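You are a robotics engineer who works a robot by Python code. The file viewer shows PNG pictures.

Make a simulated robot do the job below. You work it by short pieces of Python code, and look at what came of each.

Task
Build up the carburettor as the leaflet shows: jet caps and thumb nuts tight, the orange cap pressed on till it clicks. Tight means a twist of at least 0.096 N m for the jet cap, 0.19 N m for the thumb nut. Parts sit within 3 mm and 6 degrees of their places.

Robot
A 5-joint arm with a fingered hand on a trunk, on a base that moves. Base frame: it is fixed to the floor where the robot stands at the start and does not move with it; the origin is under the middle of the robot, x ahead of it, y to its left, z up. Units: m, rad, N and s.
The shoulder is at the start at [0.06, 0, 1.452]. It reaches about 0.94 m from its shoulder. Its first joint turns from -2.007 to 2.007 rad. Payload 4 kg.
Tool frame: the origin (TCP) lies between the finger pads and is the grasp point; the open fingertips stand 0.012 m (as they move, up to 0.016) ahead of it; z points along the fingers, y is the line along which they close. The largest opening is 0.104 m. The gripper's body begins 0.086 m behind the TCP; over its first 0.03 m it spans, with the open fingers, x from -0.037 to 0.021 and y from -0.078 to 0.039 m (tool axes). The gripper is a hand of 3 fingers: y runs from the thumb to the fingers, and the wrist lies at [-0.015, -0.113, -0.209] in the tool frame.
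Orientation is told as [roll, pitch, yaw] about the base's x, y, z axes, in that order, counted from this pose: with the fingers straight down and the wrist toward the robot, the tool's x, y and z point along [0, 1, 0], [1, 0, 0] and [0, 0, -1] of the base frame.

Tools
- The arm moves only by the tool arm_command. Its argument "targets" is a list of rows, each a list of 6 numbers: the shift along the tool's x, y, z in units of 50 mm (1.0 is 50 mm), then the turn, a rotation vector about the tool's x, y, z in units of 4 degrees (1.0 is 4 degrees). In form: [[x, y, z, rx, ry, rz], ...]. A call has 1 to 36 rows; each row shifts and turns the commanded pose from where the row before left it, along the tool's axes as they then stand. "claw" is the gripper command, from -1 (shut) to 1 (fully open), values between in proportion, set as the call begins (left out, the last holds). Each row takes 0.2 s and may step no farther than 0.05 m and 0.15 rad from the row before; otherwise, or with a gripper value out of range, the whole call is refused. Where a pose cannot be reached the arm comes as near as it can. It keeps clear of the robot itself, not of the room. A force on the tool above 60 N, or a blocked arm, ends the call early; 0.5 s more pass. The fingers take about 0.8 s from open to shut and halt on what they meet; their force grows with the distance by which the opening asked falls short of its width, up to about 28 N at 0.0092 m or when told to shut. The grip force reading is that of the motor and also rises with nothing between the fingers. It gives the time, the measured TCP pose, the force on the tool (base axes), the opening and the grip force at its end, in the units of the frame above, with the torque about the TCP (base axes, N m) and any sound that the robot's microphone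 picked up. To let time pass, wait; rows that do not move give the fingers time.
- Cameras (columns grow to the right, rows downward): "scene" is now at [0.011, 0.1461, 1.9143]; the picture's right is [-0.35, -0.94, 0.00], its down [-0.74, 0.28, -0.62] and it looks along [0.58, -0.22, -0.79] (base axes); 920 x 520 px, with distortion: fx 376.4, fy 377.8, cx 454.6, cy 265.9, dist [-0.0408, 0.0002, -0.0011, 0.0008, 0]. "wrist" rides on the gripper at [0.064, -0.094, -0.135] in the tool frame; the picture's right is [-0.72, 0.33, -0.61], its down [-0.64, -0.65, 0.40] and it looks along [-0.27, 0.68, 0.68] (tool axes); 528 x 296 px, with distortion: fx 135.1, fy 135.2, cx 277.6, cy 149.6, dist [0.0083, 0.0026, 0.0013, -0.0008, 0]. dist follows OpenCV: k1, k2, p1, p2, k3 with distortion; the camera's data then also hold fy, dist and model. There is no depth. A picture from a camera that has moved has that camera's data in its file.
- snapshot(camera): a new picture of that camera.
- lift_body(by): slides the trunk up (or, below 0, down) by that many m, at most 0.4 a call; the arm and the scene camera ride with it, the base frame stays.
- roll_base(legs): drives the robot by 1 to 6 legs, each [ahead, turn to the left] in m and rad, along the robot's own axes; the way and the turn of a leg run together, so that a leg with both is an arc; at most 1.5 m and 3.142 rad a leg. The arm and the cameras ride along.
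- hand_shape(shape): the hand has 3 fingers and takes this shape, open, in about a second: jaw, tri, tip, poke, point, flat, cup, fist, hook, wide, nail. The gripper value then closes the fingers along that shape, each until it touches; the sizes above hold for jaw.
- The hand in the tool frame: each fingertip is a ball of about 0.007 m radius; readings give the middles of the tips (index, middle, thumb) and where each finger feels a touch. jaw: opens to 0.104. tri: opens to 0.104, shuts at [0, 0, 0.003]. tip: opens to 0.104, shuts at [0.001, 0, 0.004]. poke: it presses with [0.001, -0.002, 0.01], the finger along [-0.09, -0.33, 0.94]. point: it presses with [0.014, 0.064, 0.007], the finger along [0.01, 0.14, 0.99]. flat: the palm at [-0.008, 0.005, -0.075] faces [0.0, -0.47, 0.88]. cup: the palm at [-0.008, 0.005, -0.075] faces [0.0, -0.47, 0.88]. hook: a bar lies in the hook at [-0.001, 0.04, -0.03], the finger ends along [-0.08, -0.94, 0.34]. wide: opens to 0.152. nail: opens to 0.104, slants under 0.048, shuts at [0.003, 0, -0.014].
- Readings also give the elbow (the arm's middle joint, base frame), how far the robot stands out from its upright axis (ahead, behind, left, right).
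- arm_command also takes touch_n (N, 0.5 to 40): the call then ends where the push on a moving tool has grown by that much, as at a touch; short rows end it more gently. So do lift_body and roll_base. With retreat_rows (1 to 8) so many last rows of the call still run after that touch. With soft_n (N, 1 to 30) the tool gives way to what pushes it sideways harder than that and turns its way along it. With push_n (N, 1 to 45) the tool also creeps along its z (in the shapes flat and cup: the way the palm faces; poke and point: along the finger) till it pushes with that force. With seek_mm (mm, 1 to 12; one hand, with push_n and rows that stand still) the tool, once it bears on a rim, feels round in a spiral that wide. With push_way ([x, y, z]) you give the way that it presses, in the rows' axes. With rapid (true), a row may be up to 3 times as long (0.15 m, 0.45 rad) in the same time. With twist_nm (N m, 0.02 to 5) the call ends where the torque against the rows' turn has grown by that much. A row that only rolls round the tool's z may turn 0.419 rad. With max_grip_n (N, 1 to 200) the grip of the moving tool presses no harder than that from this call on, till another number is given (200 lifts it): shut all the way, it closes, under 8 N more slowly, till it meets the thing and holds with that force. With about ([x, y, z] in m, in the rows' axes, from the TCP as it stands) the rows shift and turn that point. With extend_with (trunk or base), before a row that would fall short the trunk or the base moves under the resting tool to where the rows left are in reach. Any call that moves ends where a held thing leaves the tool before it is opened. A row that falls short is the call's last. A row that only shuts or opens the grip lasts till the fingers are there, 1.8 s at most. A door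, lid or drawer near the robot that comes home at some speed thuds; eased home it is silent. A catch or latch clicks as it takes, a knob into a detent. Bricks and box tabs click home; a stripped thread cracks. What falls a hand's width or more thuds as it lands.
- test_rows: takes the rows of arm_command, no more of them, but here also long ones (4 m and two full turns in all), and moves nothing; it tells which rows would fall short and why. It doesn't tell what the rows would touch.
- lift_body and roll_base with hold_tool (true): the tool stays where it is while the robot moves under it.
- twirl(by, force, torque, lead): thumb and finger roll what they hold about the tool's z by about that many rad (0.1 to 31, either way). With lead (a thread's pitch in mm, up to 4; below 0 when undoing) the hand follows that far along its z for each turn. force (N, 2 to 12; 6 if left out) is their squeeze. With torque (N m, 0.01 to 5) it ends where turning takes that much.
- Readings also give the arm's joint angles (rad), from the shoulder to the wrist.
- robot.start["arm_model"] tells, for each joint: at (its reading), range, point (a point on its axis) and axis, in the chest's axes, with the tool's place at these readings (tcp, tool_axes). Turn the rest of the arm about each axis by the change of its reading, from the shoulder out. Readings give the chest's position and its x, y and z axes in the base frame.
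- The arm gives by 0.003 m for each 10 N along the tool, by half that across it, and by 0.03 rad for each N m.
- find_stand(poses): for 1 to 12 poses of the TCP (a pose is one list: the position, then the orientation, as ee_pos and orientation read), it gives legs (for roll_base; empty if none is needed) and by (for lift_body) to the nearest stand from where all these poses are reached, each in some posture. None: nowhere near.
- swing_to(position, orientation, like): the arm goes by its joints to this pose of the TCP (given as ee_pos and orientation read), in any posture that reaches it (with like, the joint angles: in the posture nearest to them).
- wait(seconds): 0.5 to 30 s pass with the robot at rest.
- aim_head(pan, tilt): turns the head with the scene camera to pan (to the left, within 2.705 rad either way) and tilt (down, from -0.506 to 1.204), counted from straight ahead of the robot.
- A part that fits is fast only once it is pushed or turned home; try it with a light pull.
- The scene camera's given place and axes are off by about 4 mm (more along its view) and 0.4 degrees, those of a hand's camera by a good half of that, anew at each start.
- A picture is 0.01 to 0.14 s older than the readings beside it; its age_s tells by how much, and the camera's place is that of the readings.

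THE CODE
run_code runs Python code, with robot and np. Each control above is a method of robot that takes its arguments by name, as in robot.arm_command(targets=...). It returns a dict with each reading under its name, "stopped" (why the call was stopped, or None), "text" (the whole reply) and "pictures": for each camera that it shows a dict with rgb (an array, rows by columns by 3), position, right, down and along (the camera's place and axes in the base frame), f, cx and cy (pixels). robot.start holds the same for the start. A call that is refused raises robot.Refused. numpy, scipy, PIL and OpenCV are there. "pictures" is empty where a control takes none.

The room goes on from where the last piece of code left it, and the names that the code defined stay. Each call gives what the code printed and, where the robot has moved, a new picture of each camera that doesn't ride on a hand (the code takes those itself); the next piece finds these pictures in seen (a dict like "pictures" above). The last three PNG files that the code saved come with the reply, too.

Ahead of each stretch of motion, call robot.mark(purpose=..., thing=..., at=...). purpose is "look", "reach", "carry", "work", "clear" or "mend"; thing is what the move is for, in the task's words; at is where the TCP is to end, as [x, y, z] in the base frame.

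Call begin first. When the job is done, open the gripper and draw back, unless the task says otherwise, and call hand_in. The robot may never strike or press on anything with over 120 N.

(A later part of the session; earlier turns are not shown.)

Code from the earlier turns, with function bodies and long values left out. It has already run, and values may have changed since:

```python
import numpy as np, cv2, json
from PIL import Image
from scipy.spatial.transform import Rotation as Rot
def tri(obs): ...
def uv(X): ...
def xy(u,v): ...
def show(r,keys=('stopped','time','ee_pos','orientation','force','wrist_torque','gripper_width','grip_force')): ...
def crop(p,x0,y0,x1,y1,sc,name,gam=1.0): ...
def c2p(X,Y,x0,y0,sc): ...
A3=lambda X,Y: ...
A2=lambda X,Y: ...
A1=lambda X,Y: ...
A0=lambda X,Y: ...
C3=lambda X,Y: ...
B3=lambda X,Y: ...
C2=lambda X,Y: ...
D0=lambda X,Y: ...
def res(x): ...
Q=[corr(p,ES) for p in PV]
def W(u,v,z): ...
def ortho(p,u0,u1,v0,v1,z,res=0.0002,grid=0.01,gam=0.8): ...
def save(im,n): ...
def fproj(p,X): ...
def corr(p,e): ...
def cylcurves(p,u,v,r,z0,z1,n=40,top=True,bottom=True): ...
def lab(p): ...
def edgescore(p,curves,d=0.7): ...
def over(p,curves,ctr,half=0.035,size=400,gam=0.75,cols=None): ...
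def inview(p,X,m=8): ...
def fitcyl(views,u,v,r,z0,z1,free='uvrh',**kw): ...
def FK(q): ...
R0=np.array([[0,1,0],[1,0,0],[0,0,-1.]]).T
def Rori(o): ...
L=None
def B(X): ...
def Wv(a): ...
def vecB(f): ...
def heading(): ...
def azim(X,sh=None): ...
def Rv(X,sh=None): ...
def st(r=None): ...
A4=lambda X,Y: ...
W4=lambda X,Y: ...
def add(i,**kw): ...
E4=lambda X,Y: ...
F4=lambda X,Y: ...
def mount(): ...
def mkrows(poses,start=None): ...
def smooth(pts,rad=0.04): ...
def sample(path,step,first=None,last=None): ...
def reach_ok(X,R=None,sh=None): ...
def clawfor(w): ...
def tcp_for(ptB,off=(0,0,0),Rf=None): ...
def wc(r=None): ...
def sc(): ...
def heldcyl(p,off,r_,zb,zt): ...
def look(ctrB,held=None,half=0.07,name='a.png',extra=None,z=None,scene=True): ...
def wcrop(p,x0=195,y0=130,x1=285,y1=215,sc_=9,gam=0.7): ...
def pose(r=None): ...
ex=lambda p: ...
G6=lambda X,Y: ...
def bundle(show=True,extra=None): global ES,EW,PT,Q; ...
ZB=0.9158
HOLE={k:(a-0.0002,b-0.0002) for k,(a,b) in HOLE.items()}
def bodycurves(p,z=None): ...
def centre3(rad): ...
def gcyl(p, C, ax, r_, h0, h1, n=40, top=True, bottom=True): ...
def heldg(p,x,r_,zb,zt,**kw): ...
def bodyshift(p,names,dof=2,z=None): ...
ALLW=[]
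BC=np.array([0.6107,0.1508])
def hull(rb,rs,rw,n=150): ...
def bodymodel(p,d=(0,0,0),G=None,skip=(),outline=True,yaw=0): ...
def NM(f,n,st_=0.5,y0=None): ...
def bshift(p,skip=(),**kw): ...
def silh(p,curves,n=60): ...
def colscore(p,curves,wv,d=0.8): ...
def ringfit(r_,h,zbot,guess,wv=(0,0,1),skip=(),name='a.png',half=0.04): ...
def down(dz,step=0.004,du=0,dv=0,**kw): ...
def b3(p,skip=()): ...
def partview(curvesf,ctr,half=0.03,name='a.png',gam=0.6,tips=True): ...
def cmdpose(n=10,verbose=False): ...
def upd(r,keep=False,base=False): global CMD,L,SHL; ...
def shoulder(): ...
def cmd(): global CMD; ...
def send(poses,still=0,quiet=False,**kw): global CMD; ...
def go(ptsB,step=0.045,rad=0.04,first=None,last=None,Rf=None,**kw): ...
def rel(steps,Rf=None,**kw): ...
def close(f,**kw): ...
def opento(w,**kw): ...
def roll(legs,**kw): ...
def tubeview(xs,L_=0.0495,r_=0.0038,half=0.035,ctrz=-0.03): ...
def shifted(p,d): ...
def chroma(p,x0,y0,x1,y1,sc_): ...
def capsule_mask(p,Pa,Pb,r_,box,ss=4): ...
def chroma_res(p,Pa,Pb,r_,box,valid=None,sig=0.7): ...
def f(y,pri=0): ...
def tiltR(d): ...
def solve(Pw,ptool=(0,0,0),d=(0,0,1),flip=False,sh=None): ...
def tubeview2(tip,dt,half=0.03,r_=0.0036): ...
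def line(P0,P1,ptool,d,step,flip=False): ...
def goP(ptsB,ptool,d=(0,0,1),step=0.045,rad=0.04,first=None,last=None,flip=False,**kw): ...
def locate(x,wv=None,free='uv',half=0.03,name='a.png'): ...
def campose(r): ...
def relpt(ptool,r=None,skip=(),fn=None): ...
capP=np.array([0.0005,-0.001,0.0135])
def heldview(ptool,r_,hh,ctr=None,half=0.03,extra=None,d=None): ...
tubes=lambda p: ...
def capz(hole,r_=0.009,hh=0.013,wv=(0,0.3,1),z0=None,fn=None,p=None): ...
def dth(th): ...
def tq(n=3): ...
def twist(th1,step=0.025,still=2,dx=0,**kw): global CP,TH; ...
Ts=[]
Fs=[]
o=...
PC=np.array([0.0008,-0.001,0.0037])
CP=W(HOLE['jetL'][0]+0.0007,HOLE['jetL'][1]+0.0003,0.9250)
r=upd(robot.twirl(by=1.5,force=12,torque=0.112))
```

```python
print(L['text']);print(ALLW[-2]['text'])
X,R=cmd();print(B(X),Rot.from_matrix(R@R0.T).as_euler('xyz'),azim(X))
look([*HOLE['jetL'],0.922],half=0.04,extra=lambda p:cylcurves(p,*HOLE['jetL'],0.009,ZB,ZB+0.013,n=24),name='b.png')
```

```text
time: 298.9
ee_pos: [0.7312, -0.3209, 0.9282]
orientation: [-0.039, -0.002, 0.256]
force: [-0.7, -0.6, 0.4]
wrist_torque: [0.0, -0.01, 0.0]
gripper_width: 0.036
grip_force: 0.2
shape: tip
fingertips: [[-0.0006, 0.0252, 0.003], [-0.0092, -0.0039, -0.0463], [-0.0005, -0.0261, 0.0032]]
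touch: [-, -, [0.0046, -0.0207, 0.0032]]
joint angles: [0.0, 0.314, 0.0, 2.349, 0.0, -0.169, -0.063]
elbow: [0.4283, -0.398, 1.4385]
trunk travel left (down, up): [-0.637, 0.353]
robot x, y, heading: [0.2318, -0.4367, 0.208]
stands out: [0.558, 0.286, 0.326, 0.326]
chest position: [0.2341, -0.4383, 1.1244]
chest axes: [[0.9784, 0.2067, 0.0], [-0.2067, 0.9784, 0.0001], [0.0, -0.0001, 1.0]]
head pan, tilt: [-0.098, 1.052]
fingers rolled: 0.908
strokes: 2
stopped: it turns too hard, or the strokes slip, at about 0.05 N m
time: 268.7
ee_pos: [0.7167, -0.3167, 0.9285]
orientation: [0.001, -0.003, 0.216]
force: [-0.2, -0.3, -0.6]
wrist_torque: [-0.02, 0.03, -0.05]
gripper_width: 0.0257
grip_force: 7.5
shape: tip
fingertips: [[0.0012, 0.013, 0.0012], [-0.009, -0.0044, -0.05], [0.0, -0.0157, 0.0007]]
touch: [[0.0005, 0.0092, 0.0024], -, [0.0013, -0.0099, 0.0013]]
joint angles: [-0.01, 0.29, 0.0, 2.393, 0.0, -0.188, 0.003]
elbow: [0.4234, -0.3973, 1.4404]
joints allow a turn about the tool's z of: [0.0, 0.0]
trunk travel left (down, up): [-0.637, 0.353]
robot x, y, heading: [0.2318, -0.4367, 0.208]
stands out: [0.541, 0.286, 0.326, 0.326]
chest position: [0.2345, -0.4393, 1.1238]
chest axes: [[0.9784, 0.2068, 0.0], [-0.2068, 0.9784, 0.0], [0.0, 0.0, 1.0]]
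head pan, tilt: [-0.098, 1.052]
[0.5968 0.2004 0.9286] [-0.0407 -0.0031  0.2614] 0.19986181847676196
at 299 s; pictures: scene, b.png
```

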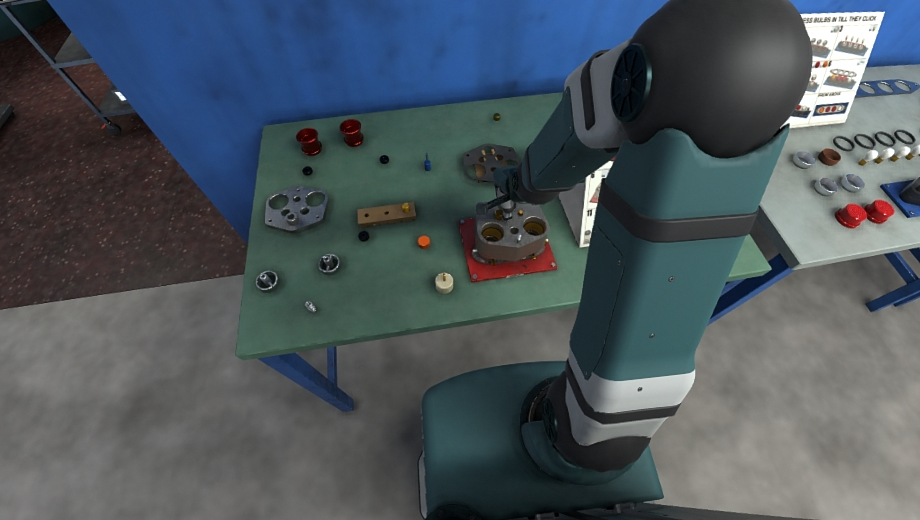

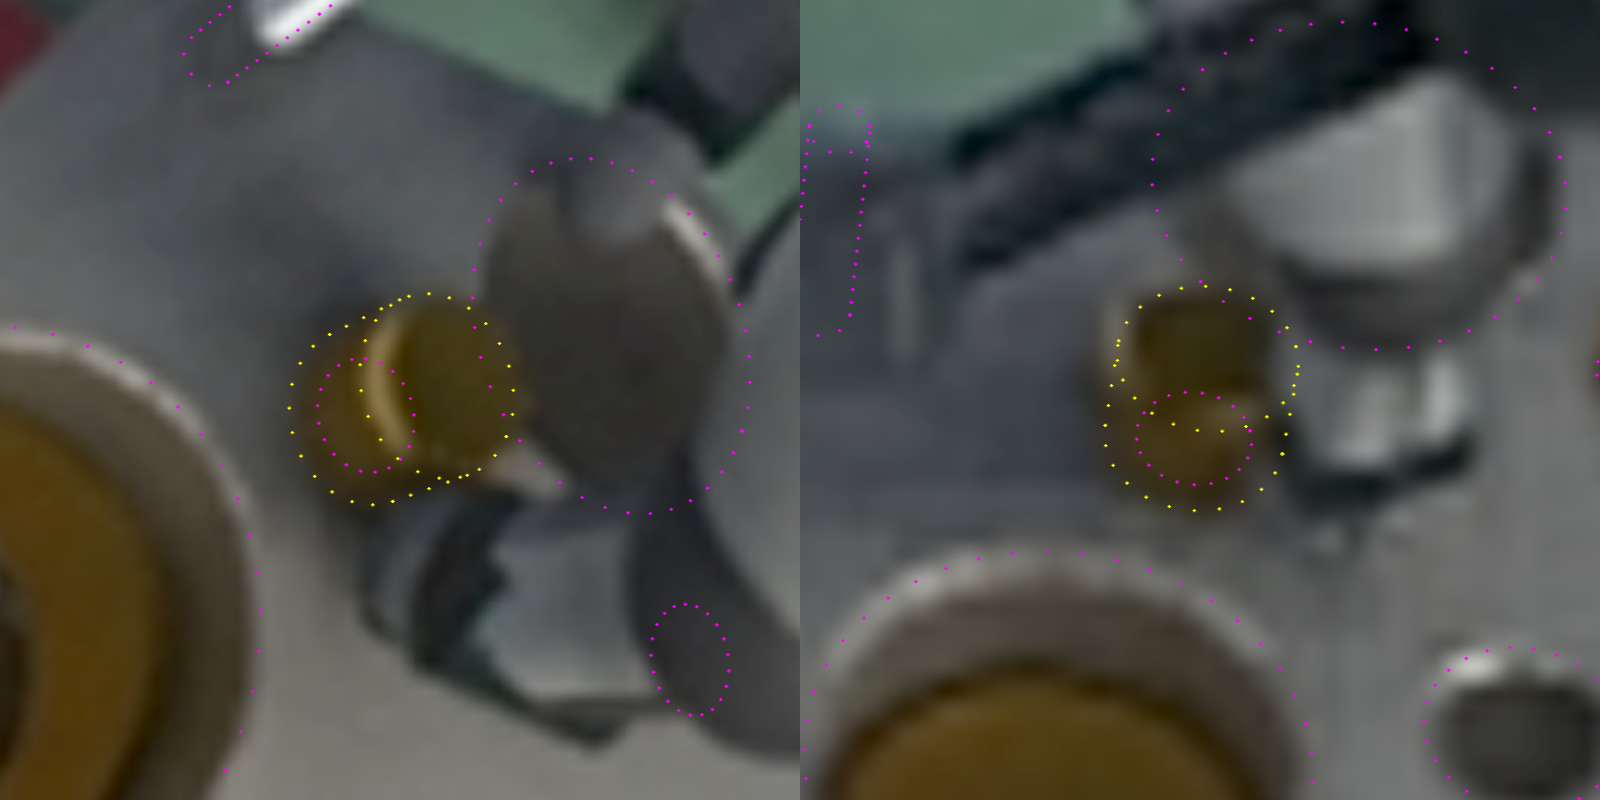

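```python
robot.mark(purpose='mend',thing='jet cap',at=W(*HOLE['jetL'],0.930).tolist())
CP=W(HOLE['jetL'][0]+0.0005,HOLE['jetL'][1]+0.0003,0.9262)
X,R=cmd();P0=X+R@PC
send([solve(P0+(CP-P0)*t+[0,0,0.001*np.sin(np.pi*t)],PC,dth(0.04*(1-t))) for t in(0.25,0.6,0.9,1)],still=1)
opento(0.024)
r=upd(robot.twirl(by=0.6,force=12,torque=0.11));st();print(r['fingertips'])
```

```text
t=300.0 tcp=[587.1 185.8 930.2] ori=[0.0, 0.002, 0.222] F=[1.  0.9 0.4] T=[0.0, 0.0, 0.01] w=0.0358 g=0.1 stop=None 
   rows 5 pose [587.5 186.7 929.6] cmd [588.1 187.8 929.9] meanF  tips [[-0.0006, 0.0252, 0.003], [-0.0092, -0.0039, -0.0463], [-0.0005, -0.0249, 0.0033]]
t=301.1 tcp=[587.2 186.  930.2] ori=[0.0, 0.002, 0.222] F=[-0.8  0.  -0.8] T=[0.01, 0.02, -0.02] w=0.0217 g=4.0 stop=None {'touch': [[0.0018, 0.009, 0.0026], None, [0.0015, -0.0099, 0.0024]]}
   rows 1 pose [587.6 186.9 929.6] cmd [588.1 187.8 929.9] meanF [-0.1 -0.1 -0.1] tips [[0.0004, 0.0146, 0.0029], [-0.0094, -0.0036, -0.0517], [-0.0001, -0.016, 0.002]]
t=304.1 tcp=[586.9 185.7 930.2] ori=[0.0, 0.002, 0.222] F=[-0.5 -0.7  0.7] T=[-0.04, -0.04, -0.04] w=0.0321 g=0.1 stop=the twist at the wrist rose to the torque asked for {'fingers rolled': 0.314, 'strokes': 1}
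[[0.004, 0.0187, 0.0038], [-0.0088, -0.0021, -0.0443], [-0.0026, -0.0204, 0.0023]]
at 304 s; pictures: scene
```

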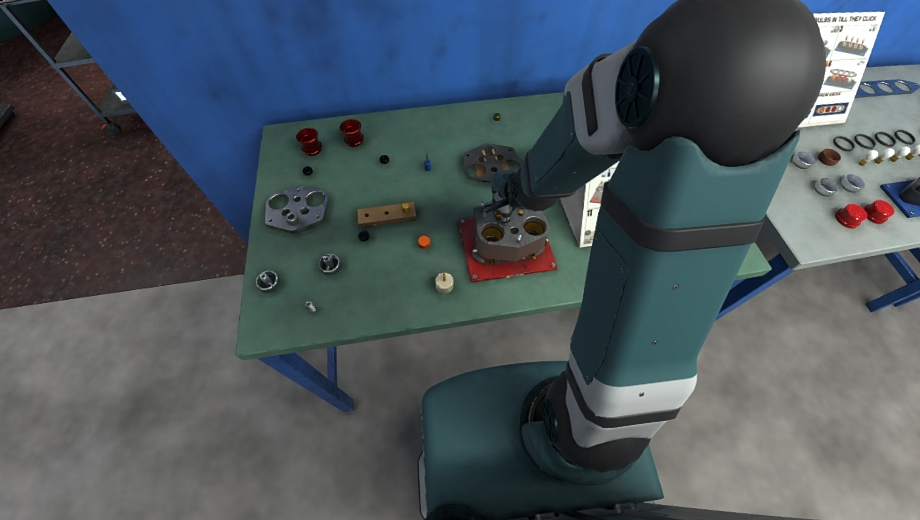

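```python
st()
```

```text
t=304.1 tcp=[586.9 185.7 930.2] ori=[0.0, 0.002, 0.222] F=[-0.5 -0.7  0.7] T=[-0.04, -0.04, -0.04] w=0.0321 g=0.1 stop=the twist at the wrist rose to the torque asked for {'fingers rolled': 0.314, 'strokes': 1}
at 304 s; pictures: none, as the robot has not moved
```

```python
p=sc(); save(np.array(Image.fromarray(p['rgb']).resize((1840,1040),Image.LANCZOS)),'a.png')
```

```text
at 304 s; pictures: a.png
```

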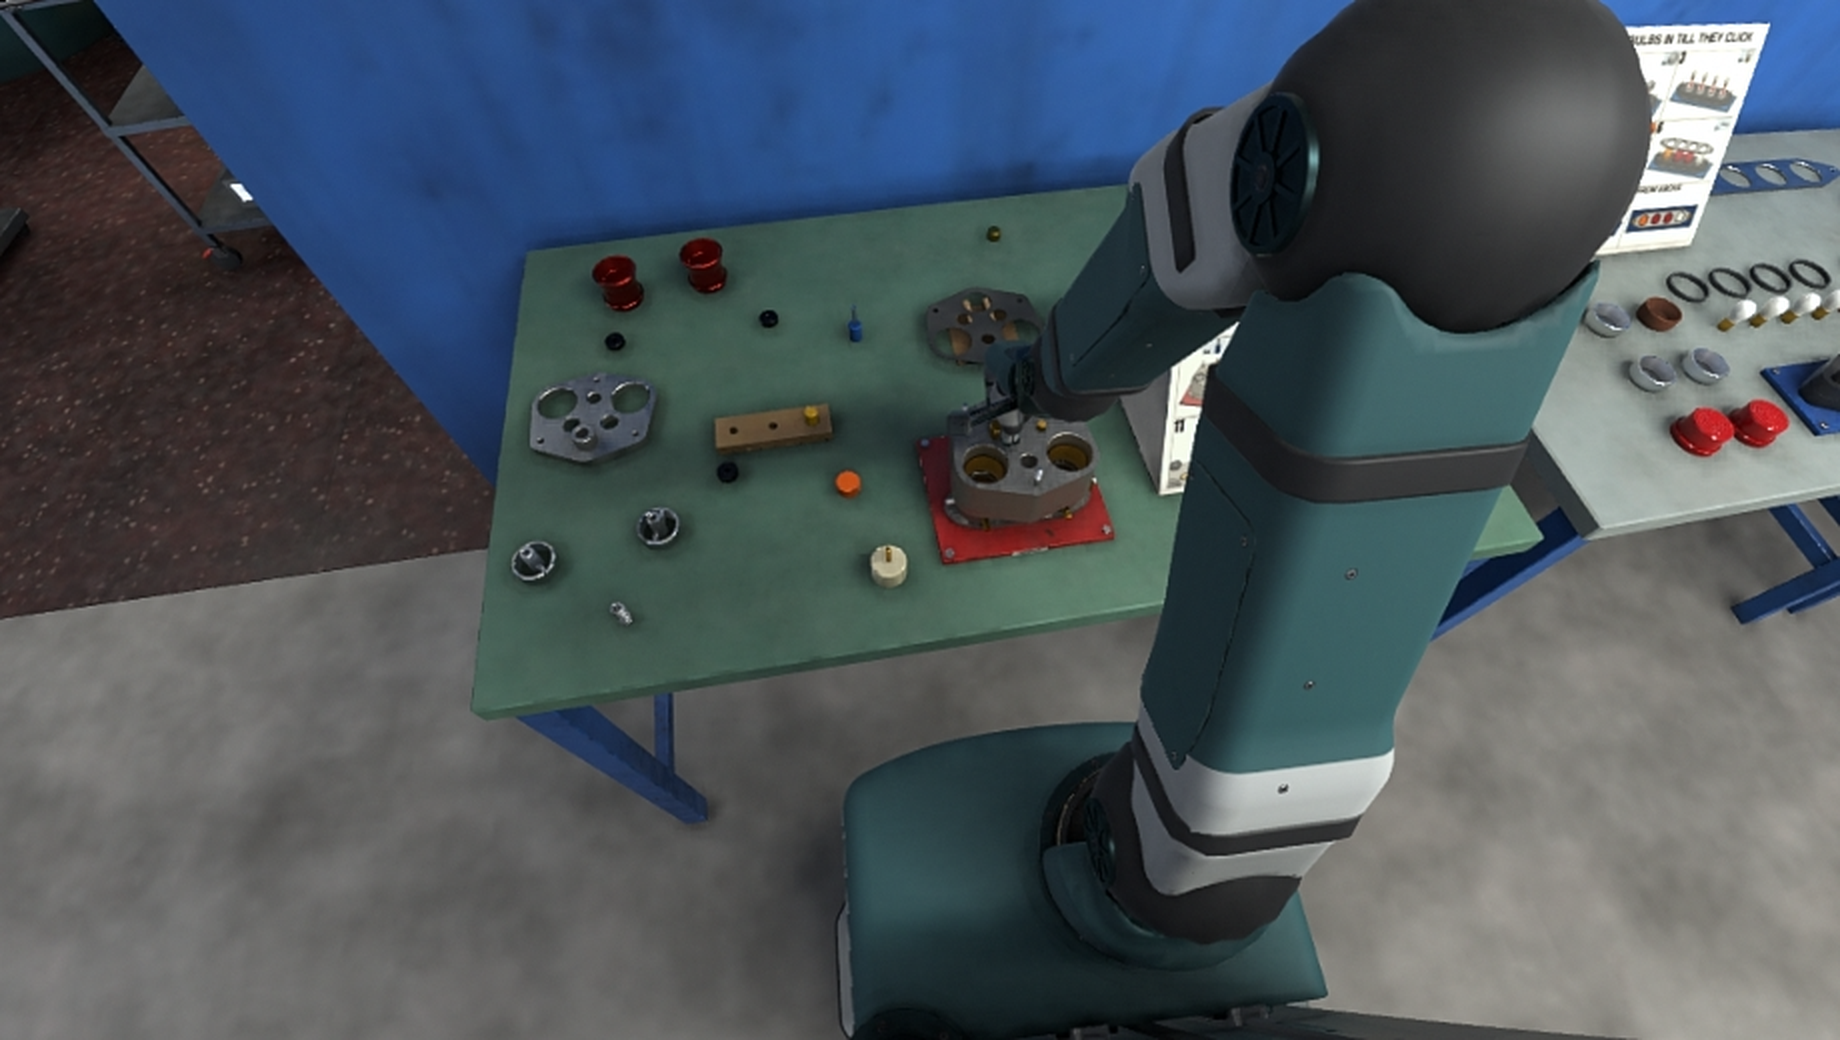

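```python
p=sc()
ims=[]
for q in (p,Q[2],Q[3]):
    x=(0.687,0.607,0.009,0.822,0.835)
    for wv in ((0,1,1),):
        d=NM(lambda d:-colscore(q,cylcurves(q,x[0]+d[0]*1e-3,x[1]+d[1]*1e-3,*x[2:]),wv,1.0),2,1.5)
        print(np.round(np.array(x[:2])*1000+d,1))
    ims.append(over(q,cylcurves(q,x[0]+d[0]*1e-3,x[1]+d[1]*1e-3,*x[2:],n=20),W(0.687,0.607,0.828),0.03,500,gam=0.6))
save(np.hstack(ims),'a.png')
sh=shoulder()+0.08*np.array([np.cos(heading()),np.sin(heading()),0])
for z in (0.836,0.851,0.9,0.97): print(reach_ok(W(0.687,0.607,z),sh=sh), reach_ok(W(0.6346,0.1868,0.93),sh=sh),reach_ok(W(0.6346,0.1868,0.97),sh=sh))
```

```text
[687.9 605.2]
[684.6 613.2]
[687.1 604.1]
None dist 0.248 dist 0.253
None dist 0.248 dist 0.253
None dist 0.248 dist 0.253
None dist 0.248 dist 0.253
at 304 s; pictures: a.png
```

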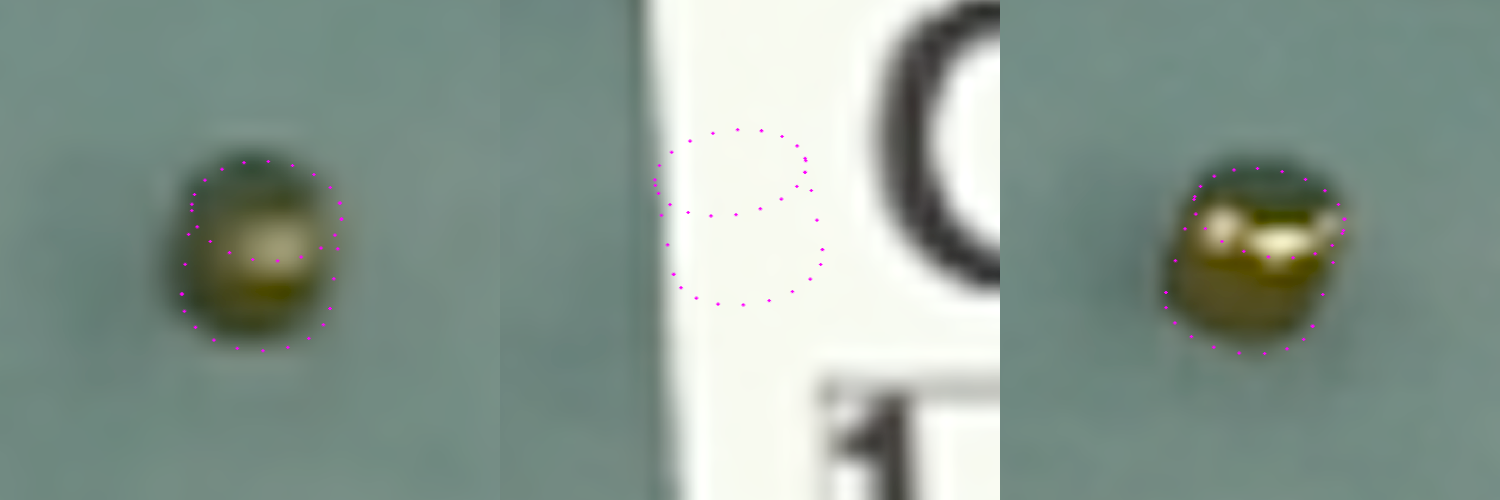

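```python
c=B(cmd()[0]);print(c)
robot.mark(purpose='reach',thing='second jet cap',at=W(0.6867,0.6055,0.836).tolist())
go([[c[0],c[1],0.975],[0.66,0.44,0.96],[0.6807,0.5257,0.89]],first=0.012,claw=clawfor(0.036))
roll([[0.08,0]])
t=tcp_for([0.6867,0.6055,0.852],(0.0008,-0.001,0))
go([t],step=0.03)
o=locate((0.6867,0.6055,0.009,0.822,0.835),wv=(0,0.3,1))
```

```text
[0.588  0.1877 0.9298]
t=307.7 tcp=[681.  525.2 890.7] ori=[-0.003, 0.001, 0.131] F=[ 0.6  0.2 -0.2] T=[0.01, 0.03, 0.01] w=0.038 g=0.2 stop=None 
   rows 11 pose [681.3 525.3 891.1] cmd [680.7 525.7 890. ] meanF  tips [[-0.0001, 0.0254, 0.0043], [-0.009, -0.0034, -0.0468], [0.0011, -0.0257, 0.0029]]
t=309.0 tcp=[687.1 606.2 890. ] ori=[-0.003, 0.003, 0.131] F=[0.1 0.4 0.1] T=[0.01, -0.02, 0.0] w=0.038 g=0.1 stop=None 
   shoulder [ 580.9 -169.3 1124.3] heading -0.0751
t=310.1 tcp=[686.7 606.3 851.5] ori=[-0.003, 0.003, 0.131] F=[-0.7  0.5  0. ] T=[-0.02, -0.02, 0.01] w=0.038 g=0.1 stop=None 
   rows 3 pose [687.  607.1 851.7] cmd [687.6 606.4 852. ] meanF  tips [[-0.0001, 0.0254, 0.0043], [-0.009, -0.0034, -0.0468], [0.0011, -0.0257, 0.0029]]
fit [687.6 609.7   9.  822.  835. ] in tool [-0.   1.9 23.4] by commanded pose [688.  608.3 828.6]
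at 310 s; pictures: scene, a.png
```

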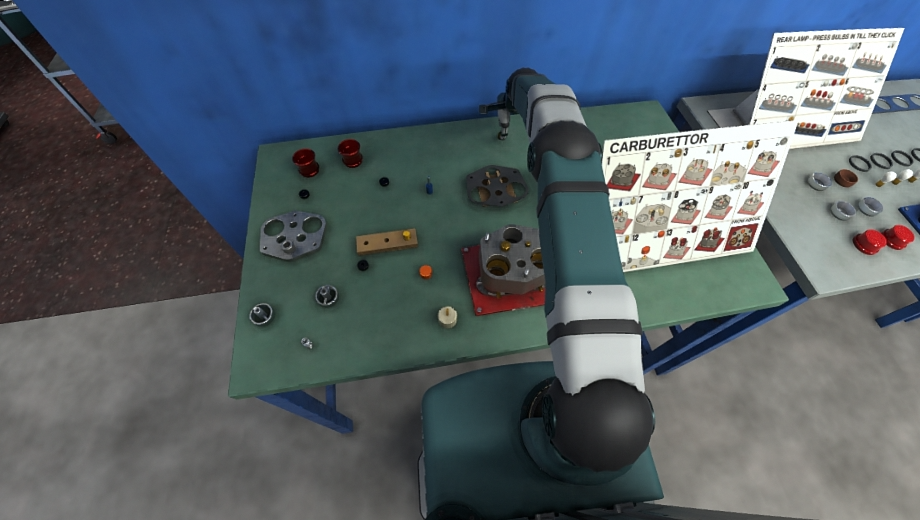

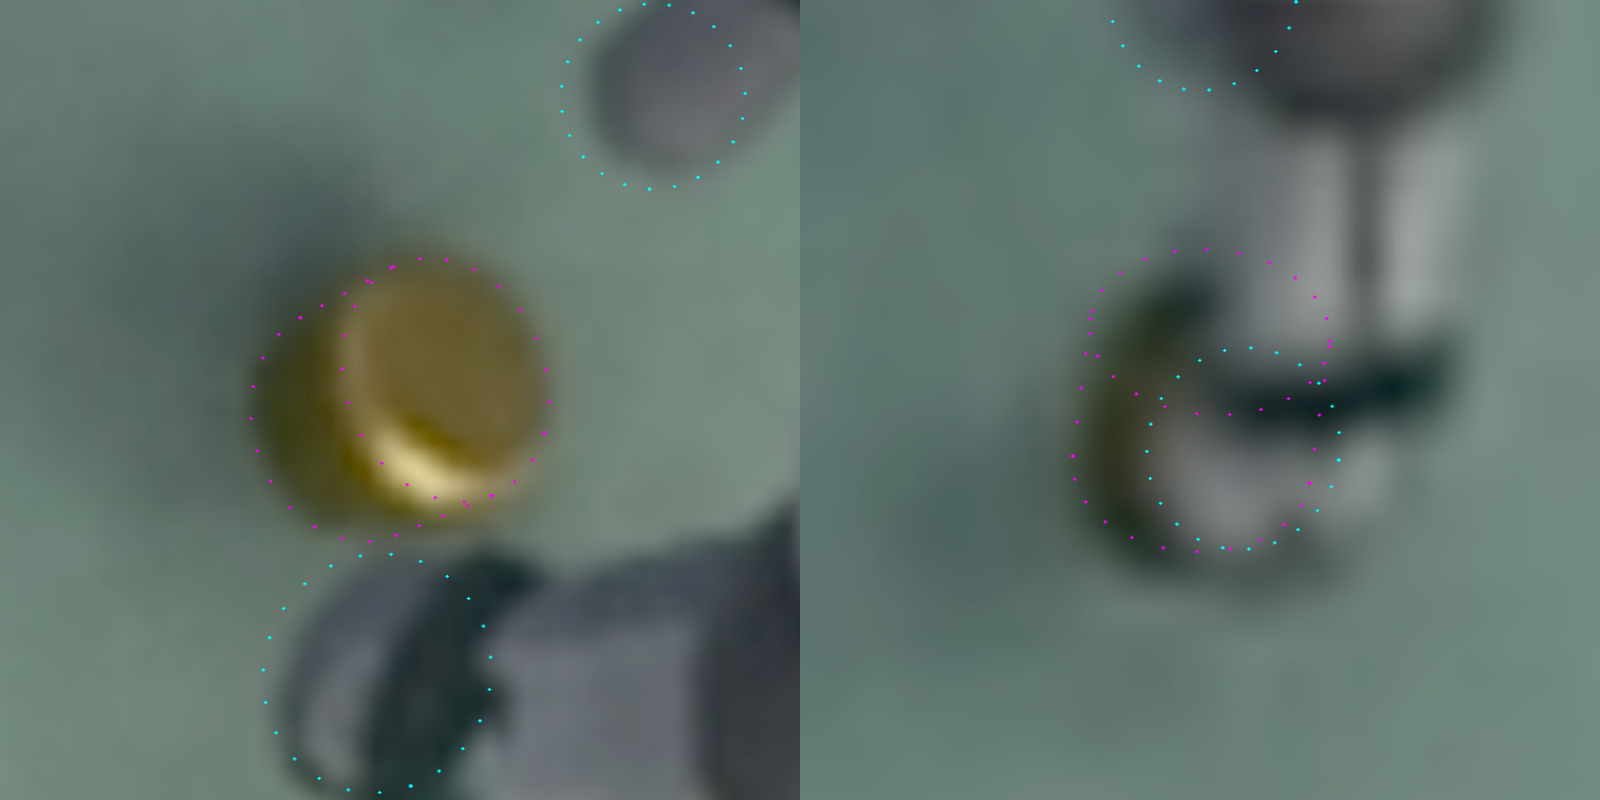

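```python
t=tcp_for([0.688,0.6078,0.8358],(0.0008,-0.001,0))
go([t],step=0.012,touch_n=5)
close(8)
robot.mark(purpose='carry',thing='second jet cap',at=W(*HOLE['jetR'],0.934).tolist())
c=B(cmd()[0])
go([[c[0],c[1],0.90],[0.675,0.52,0.96],[0.6405,0.268,0.96]],first=0.008)
heldview(np.array(capP),0.009,0.013)
```

```text
t=311.1 tcp=[688.4 609.  835.9] ori=[-0.003, 0.001, 0.131] F=[-0.1 -0.5 -0.7] T=[0.01, 0.02, 0.0] w=0.038 g=0.1 stop=None 
   rows 3 pose [688.5 609.  836.3] cmd [688.9 608.7 835.8] meanF  tips [[-0.0001, 0.0254, 0.0043], [-0.009, -0.0034, -0.0468], [0.0011, -0.0257, 0.0029]]
t=313.0 tcp=[688.4 608.9 835.8] ori=[-0.003, 0.001, 0.131] F=[-0.3  0.4 -0.7] T=[-0.02, -0.01, 0.02] w=0.0161 g=8.3 stop=None {'touch': [[0.0008, 0.0088, 0.004], None, [-0.0008, -0.0099, 0.0027]]}
   rows 1 pose [688.4 608.9 836.2] cmd [688.9 608.7 835.8] meanF [0.1 0.  0. ] tips [[0.0003, 0.0141, 0.0036], [-0.0079, -0.0036, -0.0522], [-0.0004, -0.0146, 0.0018]]
t=315.9 tcp=[639.4 268.1 960.2] ori=[-0.005, -0.002, 0.119] F=[0.1 0.7 0. ] T=[0.0, 0.02, 0.01] w=0.0166 g=7.9 stop=None {'touch': [[-0.0006, 0.0083, 0.0034], None, [0.0009, -0.0081, 0.003]]}
   rows 12 pose [639.6 268.6 960.3] cmd [640.5 268.  960. ] meanF  tips [[0.0003, 0.0141, 0.0036], [-0.0079, -0.0029, -0.0576], [-0.0004, -0.0146, 0.0018]]
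at 316 s; pictures: scene, a.png
```

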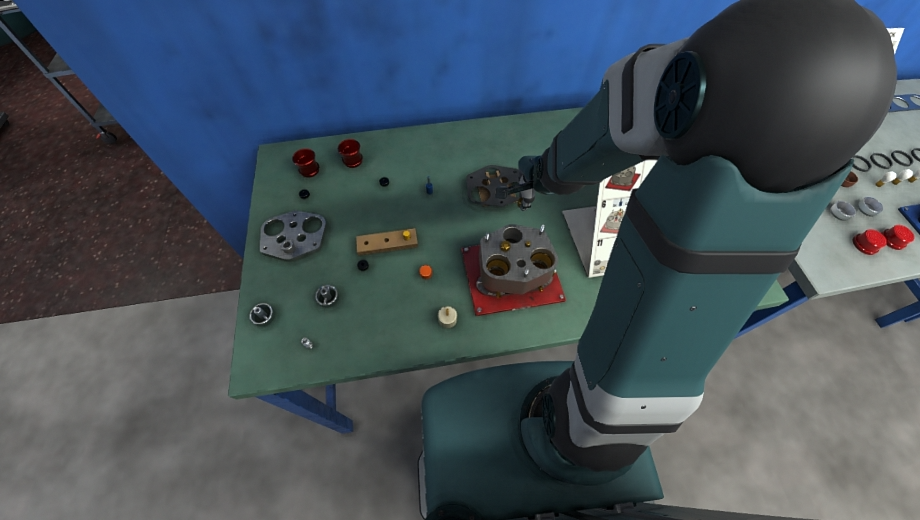

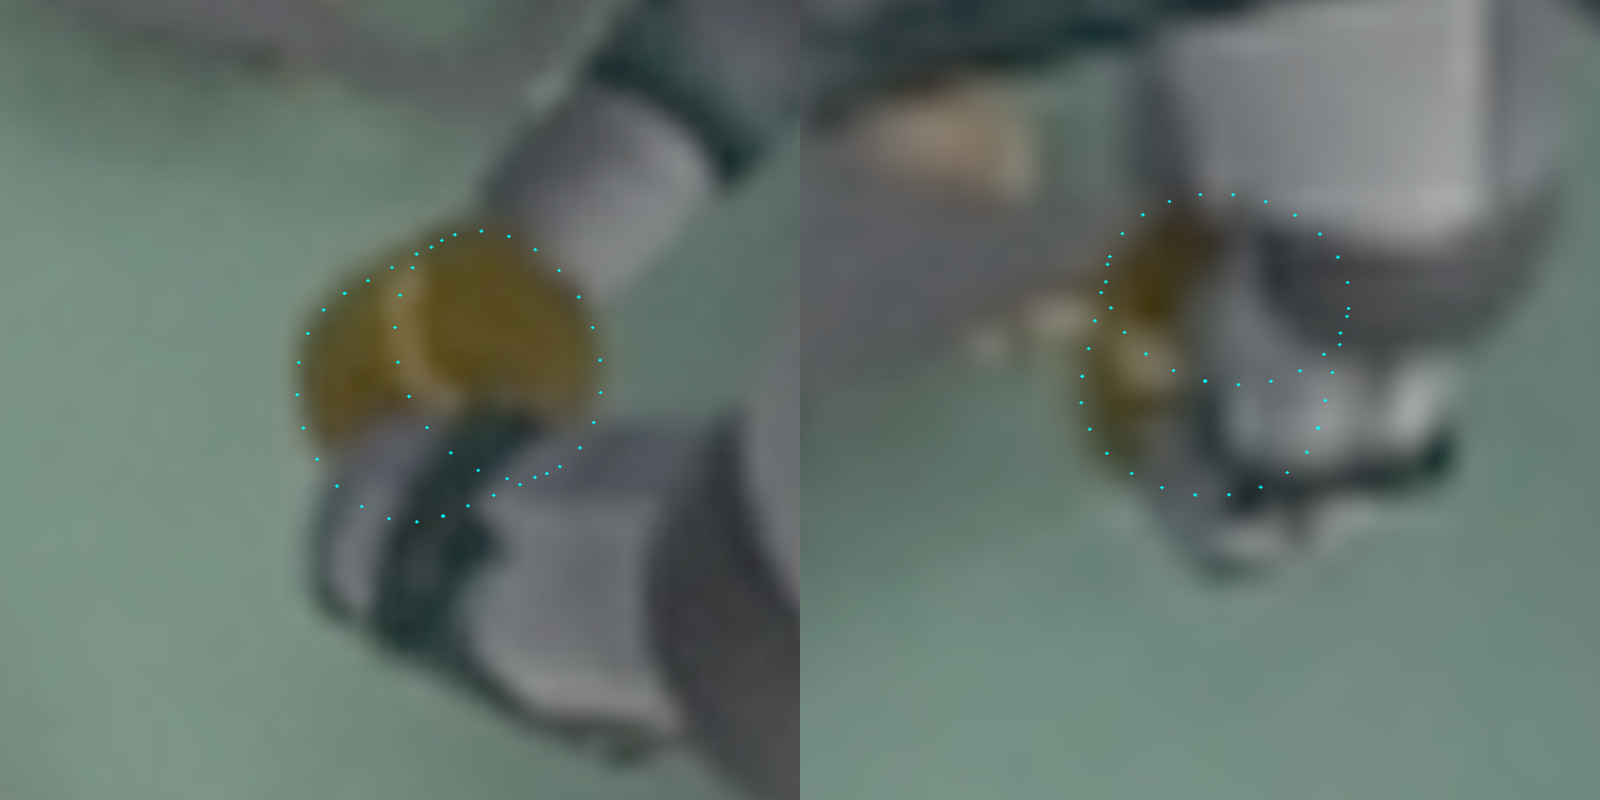

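```python
roll([[-0.08,0]])
capP=np.array(capP)
h=np.array(HOLE['jetR'])
goP([[h[0]+0.0005,h[1]+0.0005,ZB+0.012]],capP,step=0.015)
print(relpt(capP), h)
heldview(capP,0.009,0.013,extra=lambda p:cylcurves(p,*h,0.004,ZB,ZB+0.008,n=16))
```

```text
t=317.2 tcp=[633.7 187.7 960.9] ori=[-0.005, -0.001, 0.119] F=[-0.5 -1.1 -0.3] T=[-0.01, 0.03, -0.02] w=0.0166 g=8.4 stop=None {'touch': [[-0.0001, 0.0085, 0.0028], None, [0.0003, -0.0085, 0.0033]]}
   shoulder [ 574.4 -251.4 1125.9] heading -0.075
t=318.3 tcp=[635.9 189.1 941.7] ori=[0.001, 0.0, 0.111] F=[-0.1 -0.5 -0.4] T=[0.0, -0.05, -0.02] w=0.0166 g=8.0 stop=None {'touch': [[0.0002, 0.0102, 0.0024], None, [-0.0008, -0.0084, 0.0031]]}
   rows 3 pose [636.5 188.8 941.5] cmd [635.8 188.2 941.3] meanF  tips [[0.0003, 0.0141, 0.0036], [-0.0079, -0.0029, -0.0576], [-0.0004, -0.0146, 0.0018]]
(array([634.5073, 186.9616, 926.8757]), array([1.8235, 0.6651, 0.9573])) [0.6346 0.1868]
at 318 s; pictures: scene, a.png
```

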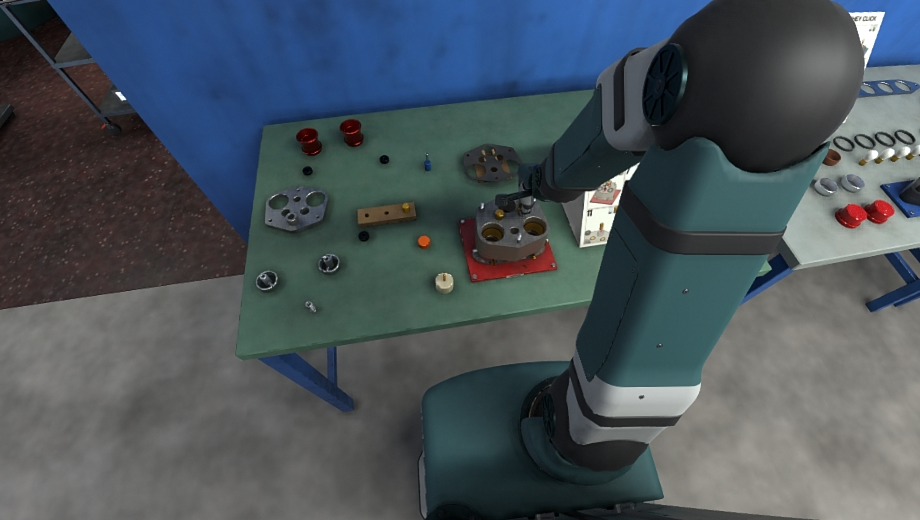

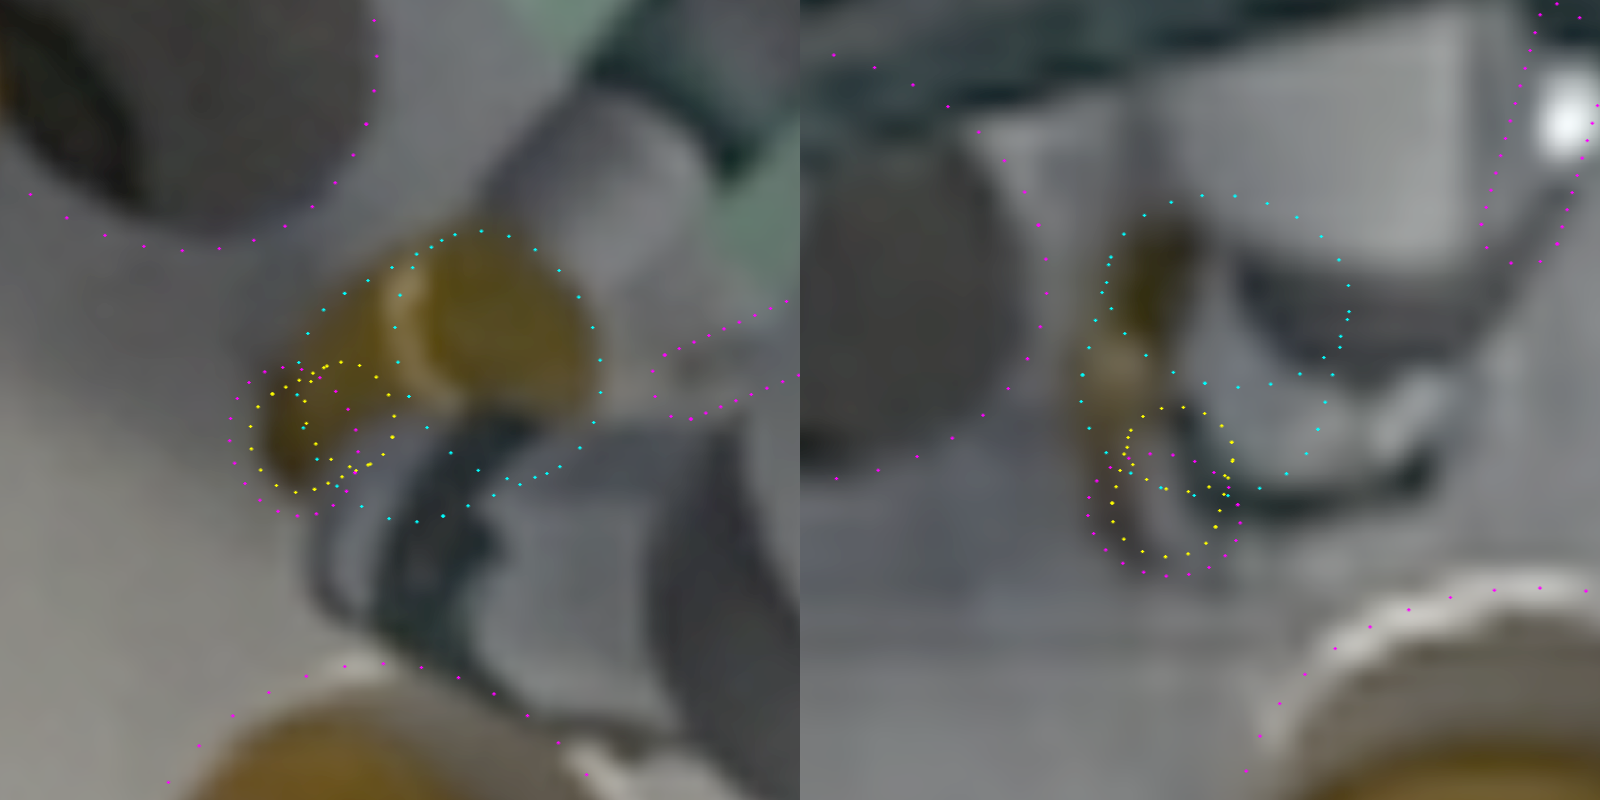

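```python
ps=sc()
print('scene shift',bshift(ps,skip=('jetR','jetL')),'wrist',bshift(wc(),skip=('jetR','jetL')))
X,R=pose();print(B(X+R@capP)*1000, B(campose(L)[0]+campose(L)[1]@capP)*1000)
save(np.hstack([over(q,bodymodel(q),W(*BC,ZB),0.09,800,gam=0.7) for q in (wc(),ps)]),'a.png')
```

```text
scene shift [ 0.0536 -0.6385] wrist [2.0423 0.8216]
[635.7794 187.9135 928.0168] [636.3308 187.6267 927.833 ]
at 318 s; pictures: a.png
```

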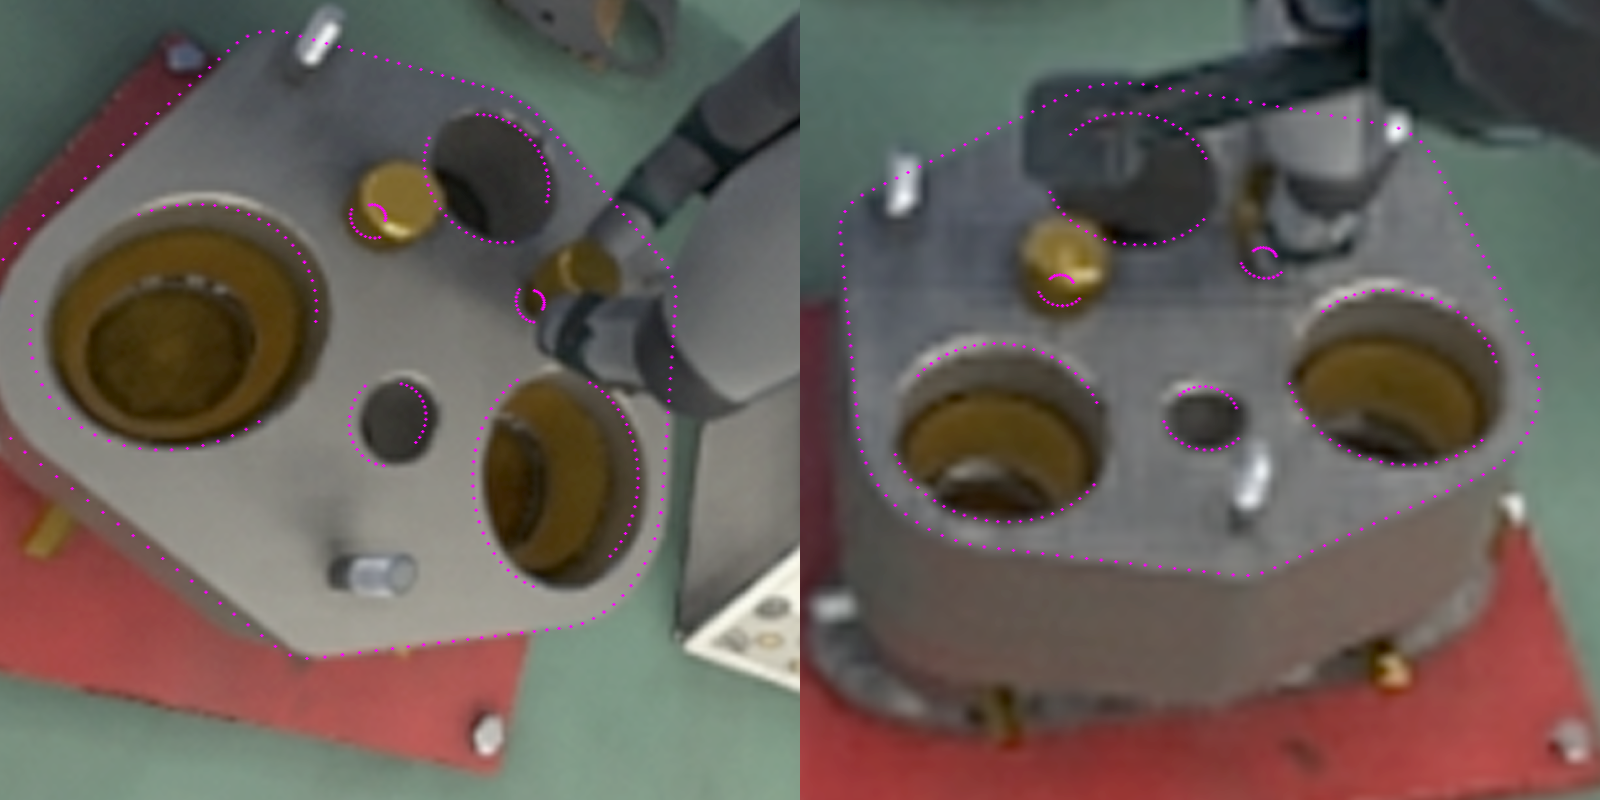

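```python
a=[h[0]+0.0001,h[1]+0.0002]
ps_=[solve(W(*a,z),capP) for z in (ZB+0.0095,ZB+0.008,ZB+0.0065,ZB+0.005,ZB+0.004,ZB+0.003)]
send(ps_,touch_n=2.5)
print(B(cmd()[0])*1000, relpt(capP))
heldview(capP,0.009,0.013,extra=lambda p:cylcurves(p,*h,0.004,ZB,ZB+0.008,n=16))
```

```text
t=319.9 tcp=[635.8 188.4 934.5] ori=[0.002, 0.0, 0.111] F=[ 1.4 -1.9  0.8] T=[0.02, 0.0, -0.01] w=0.0173 g=7.8 stop=stopped in row 6: the force on the tool changed by as much as was asked; the commanded pose now lies on the row's line, as far along as the tool got {'touch': [[0.0004, 0.0087, 0.0022], None, [-0.0003, -0.009, 0.0035]]}
   rows 6 pose [635.4 188.5 934.5] cmd None meanF  tips [[0.0006, 0.0128, 0.0026], [-0.0079, -0.0029, -0.0576], [0.0, -0.0163, 0.0034]]
[635.3801 188.1067 934.5671] (array([633.9548, 186.3057, 920.5719]), array([0.4676, 1.5041, 0.3604]))
at 320 s; pictures: scene, a.png
```

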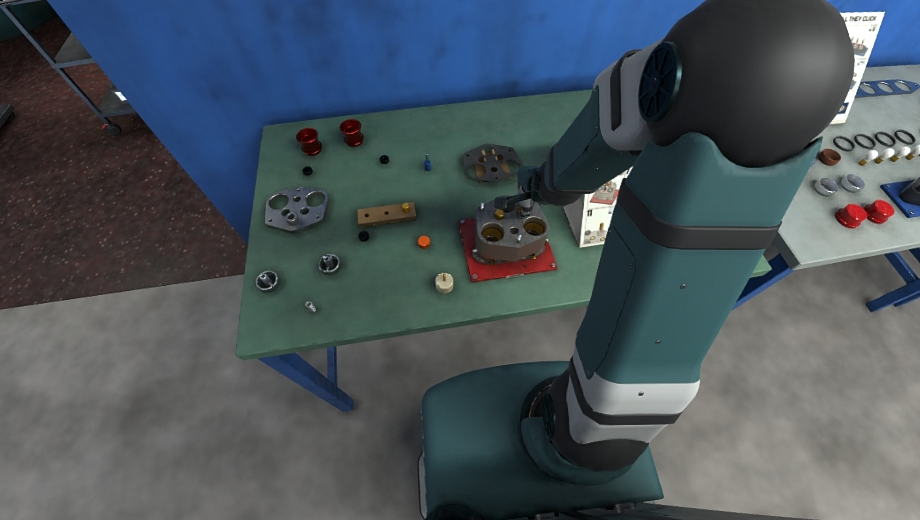

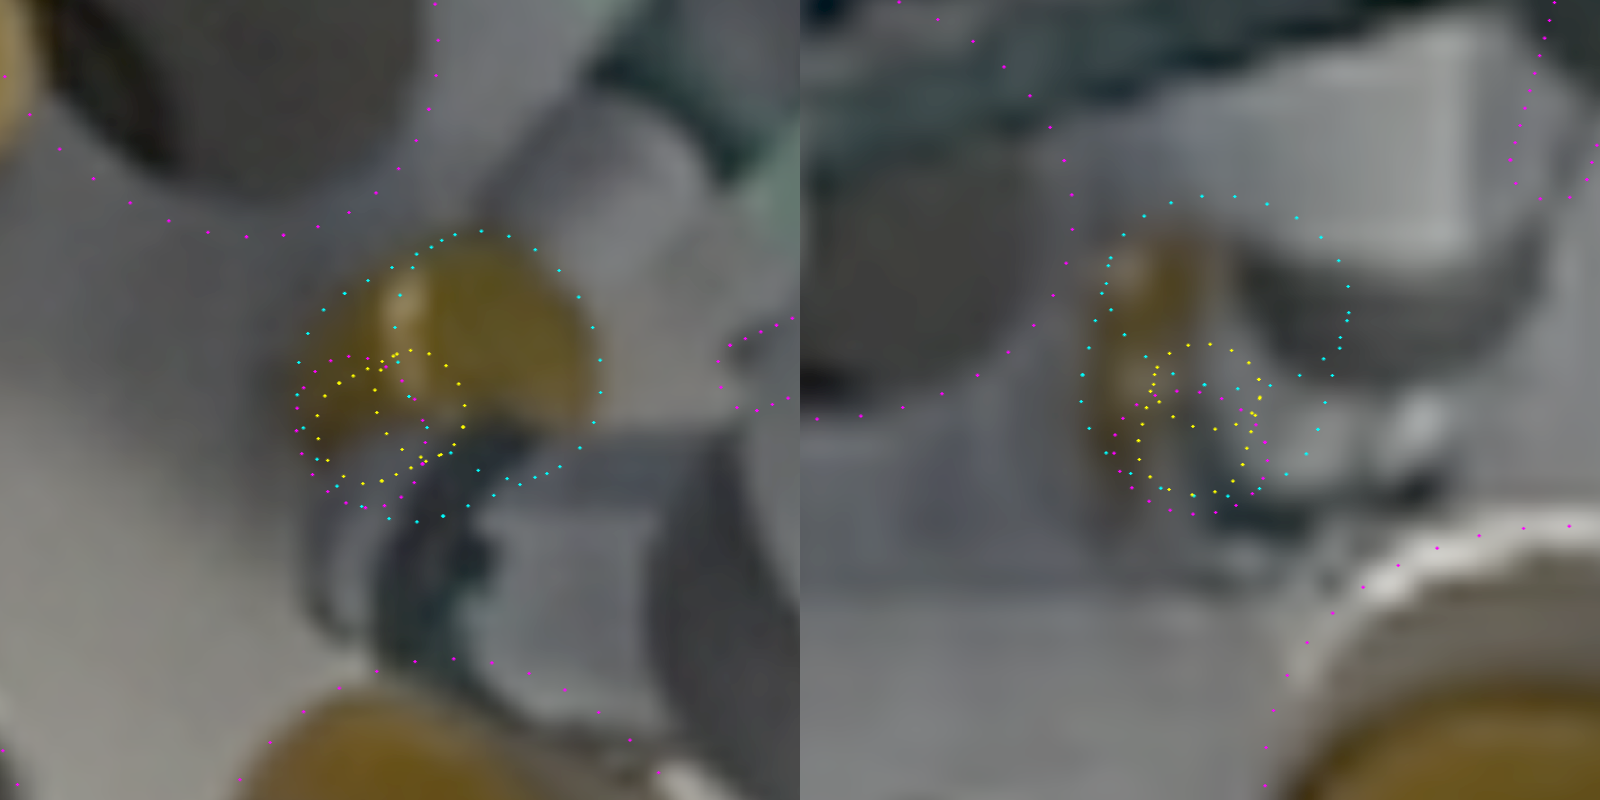

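```python
robot.mark(purpose='work',thing='second jet cap',at=W(*HOLE['jetR'],0.930).tolist())
rel([np.array([0.0003,-0.0012,-0.0003])])
r=upd(robot.twirl(by=14,force=9,lead=1.6));st()
print(B(cmd()[0])*1000, L['fingertips'])
print(capz(HOLE['jetR']))
```

```text
t=320.2 tcp=[635.8 188.2 934.7] ori=[0.002, 0.0, 0.111] F=[-0.5 -1.5  1.1] T=[0.0, -0.04, 0.0] w=0.0163 g=7.8 stop=None {'touch': [[-0.0004, 0.0078, 0.0043], None, [-0.0004, -0.0102, 0.0039]]}
   rows 1 pose [635.5 188.3 934.7] cmd [635.7 186.9 934.3] meanF  tips [[0.0002, 0.0126, 0.0034], [-0.0076, -0.0024, -0.0586], [0.0, -0.0163, 0.0034]]
t=362.1 tcp=[635.8 187.7 931.8] ori=[0.002, 0.0, 0.111] F=[-0.7  0.1 -0.5] T=[0.0, -0.01, -0.01] w=0.0245 g=0.1 stop=None {'fingers rolled': 13.998, 'strokes': 21}
[635.7327 186.9301 930.6173] [[0.0082, 0.0161, 0.0028], [-0.0084, -0.0029, -0.0509], [-0.0068, -0.0177, 0.0019]]
(np.float64(0.2), array([1.5145, 0.3003, 0.634 ]))
at 362 s; pictures: scene, a.png
```

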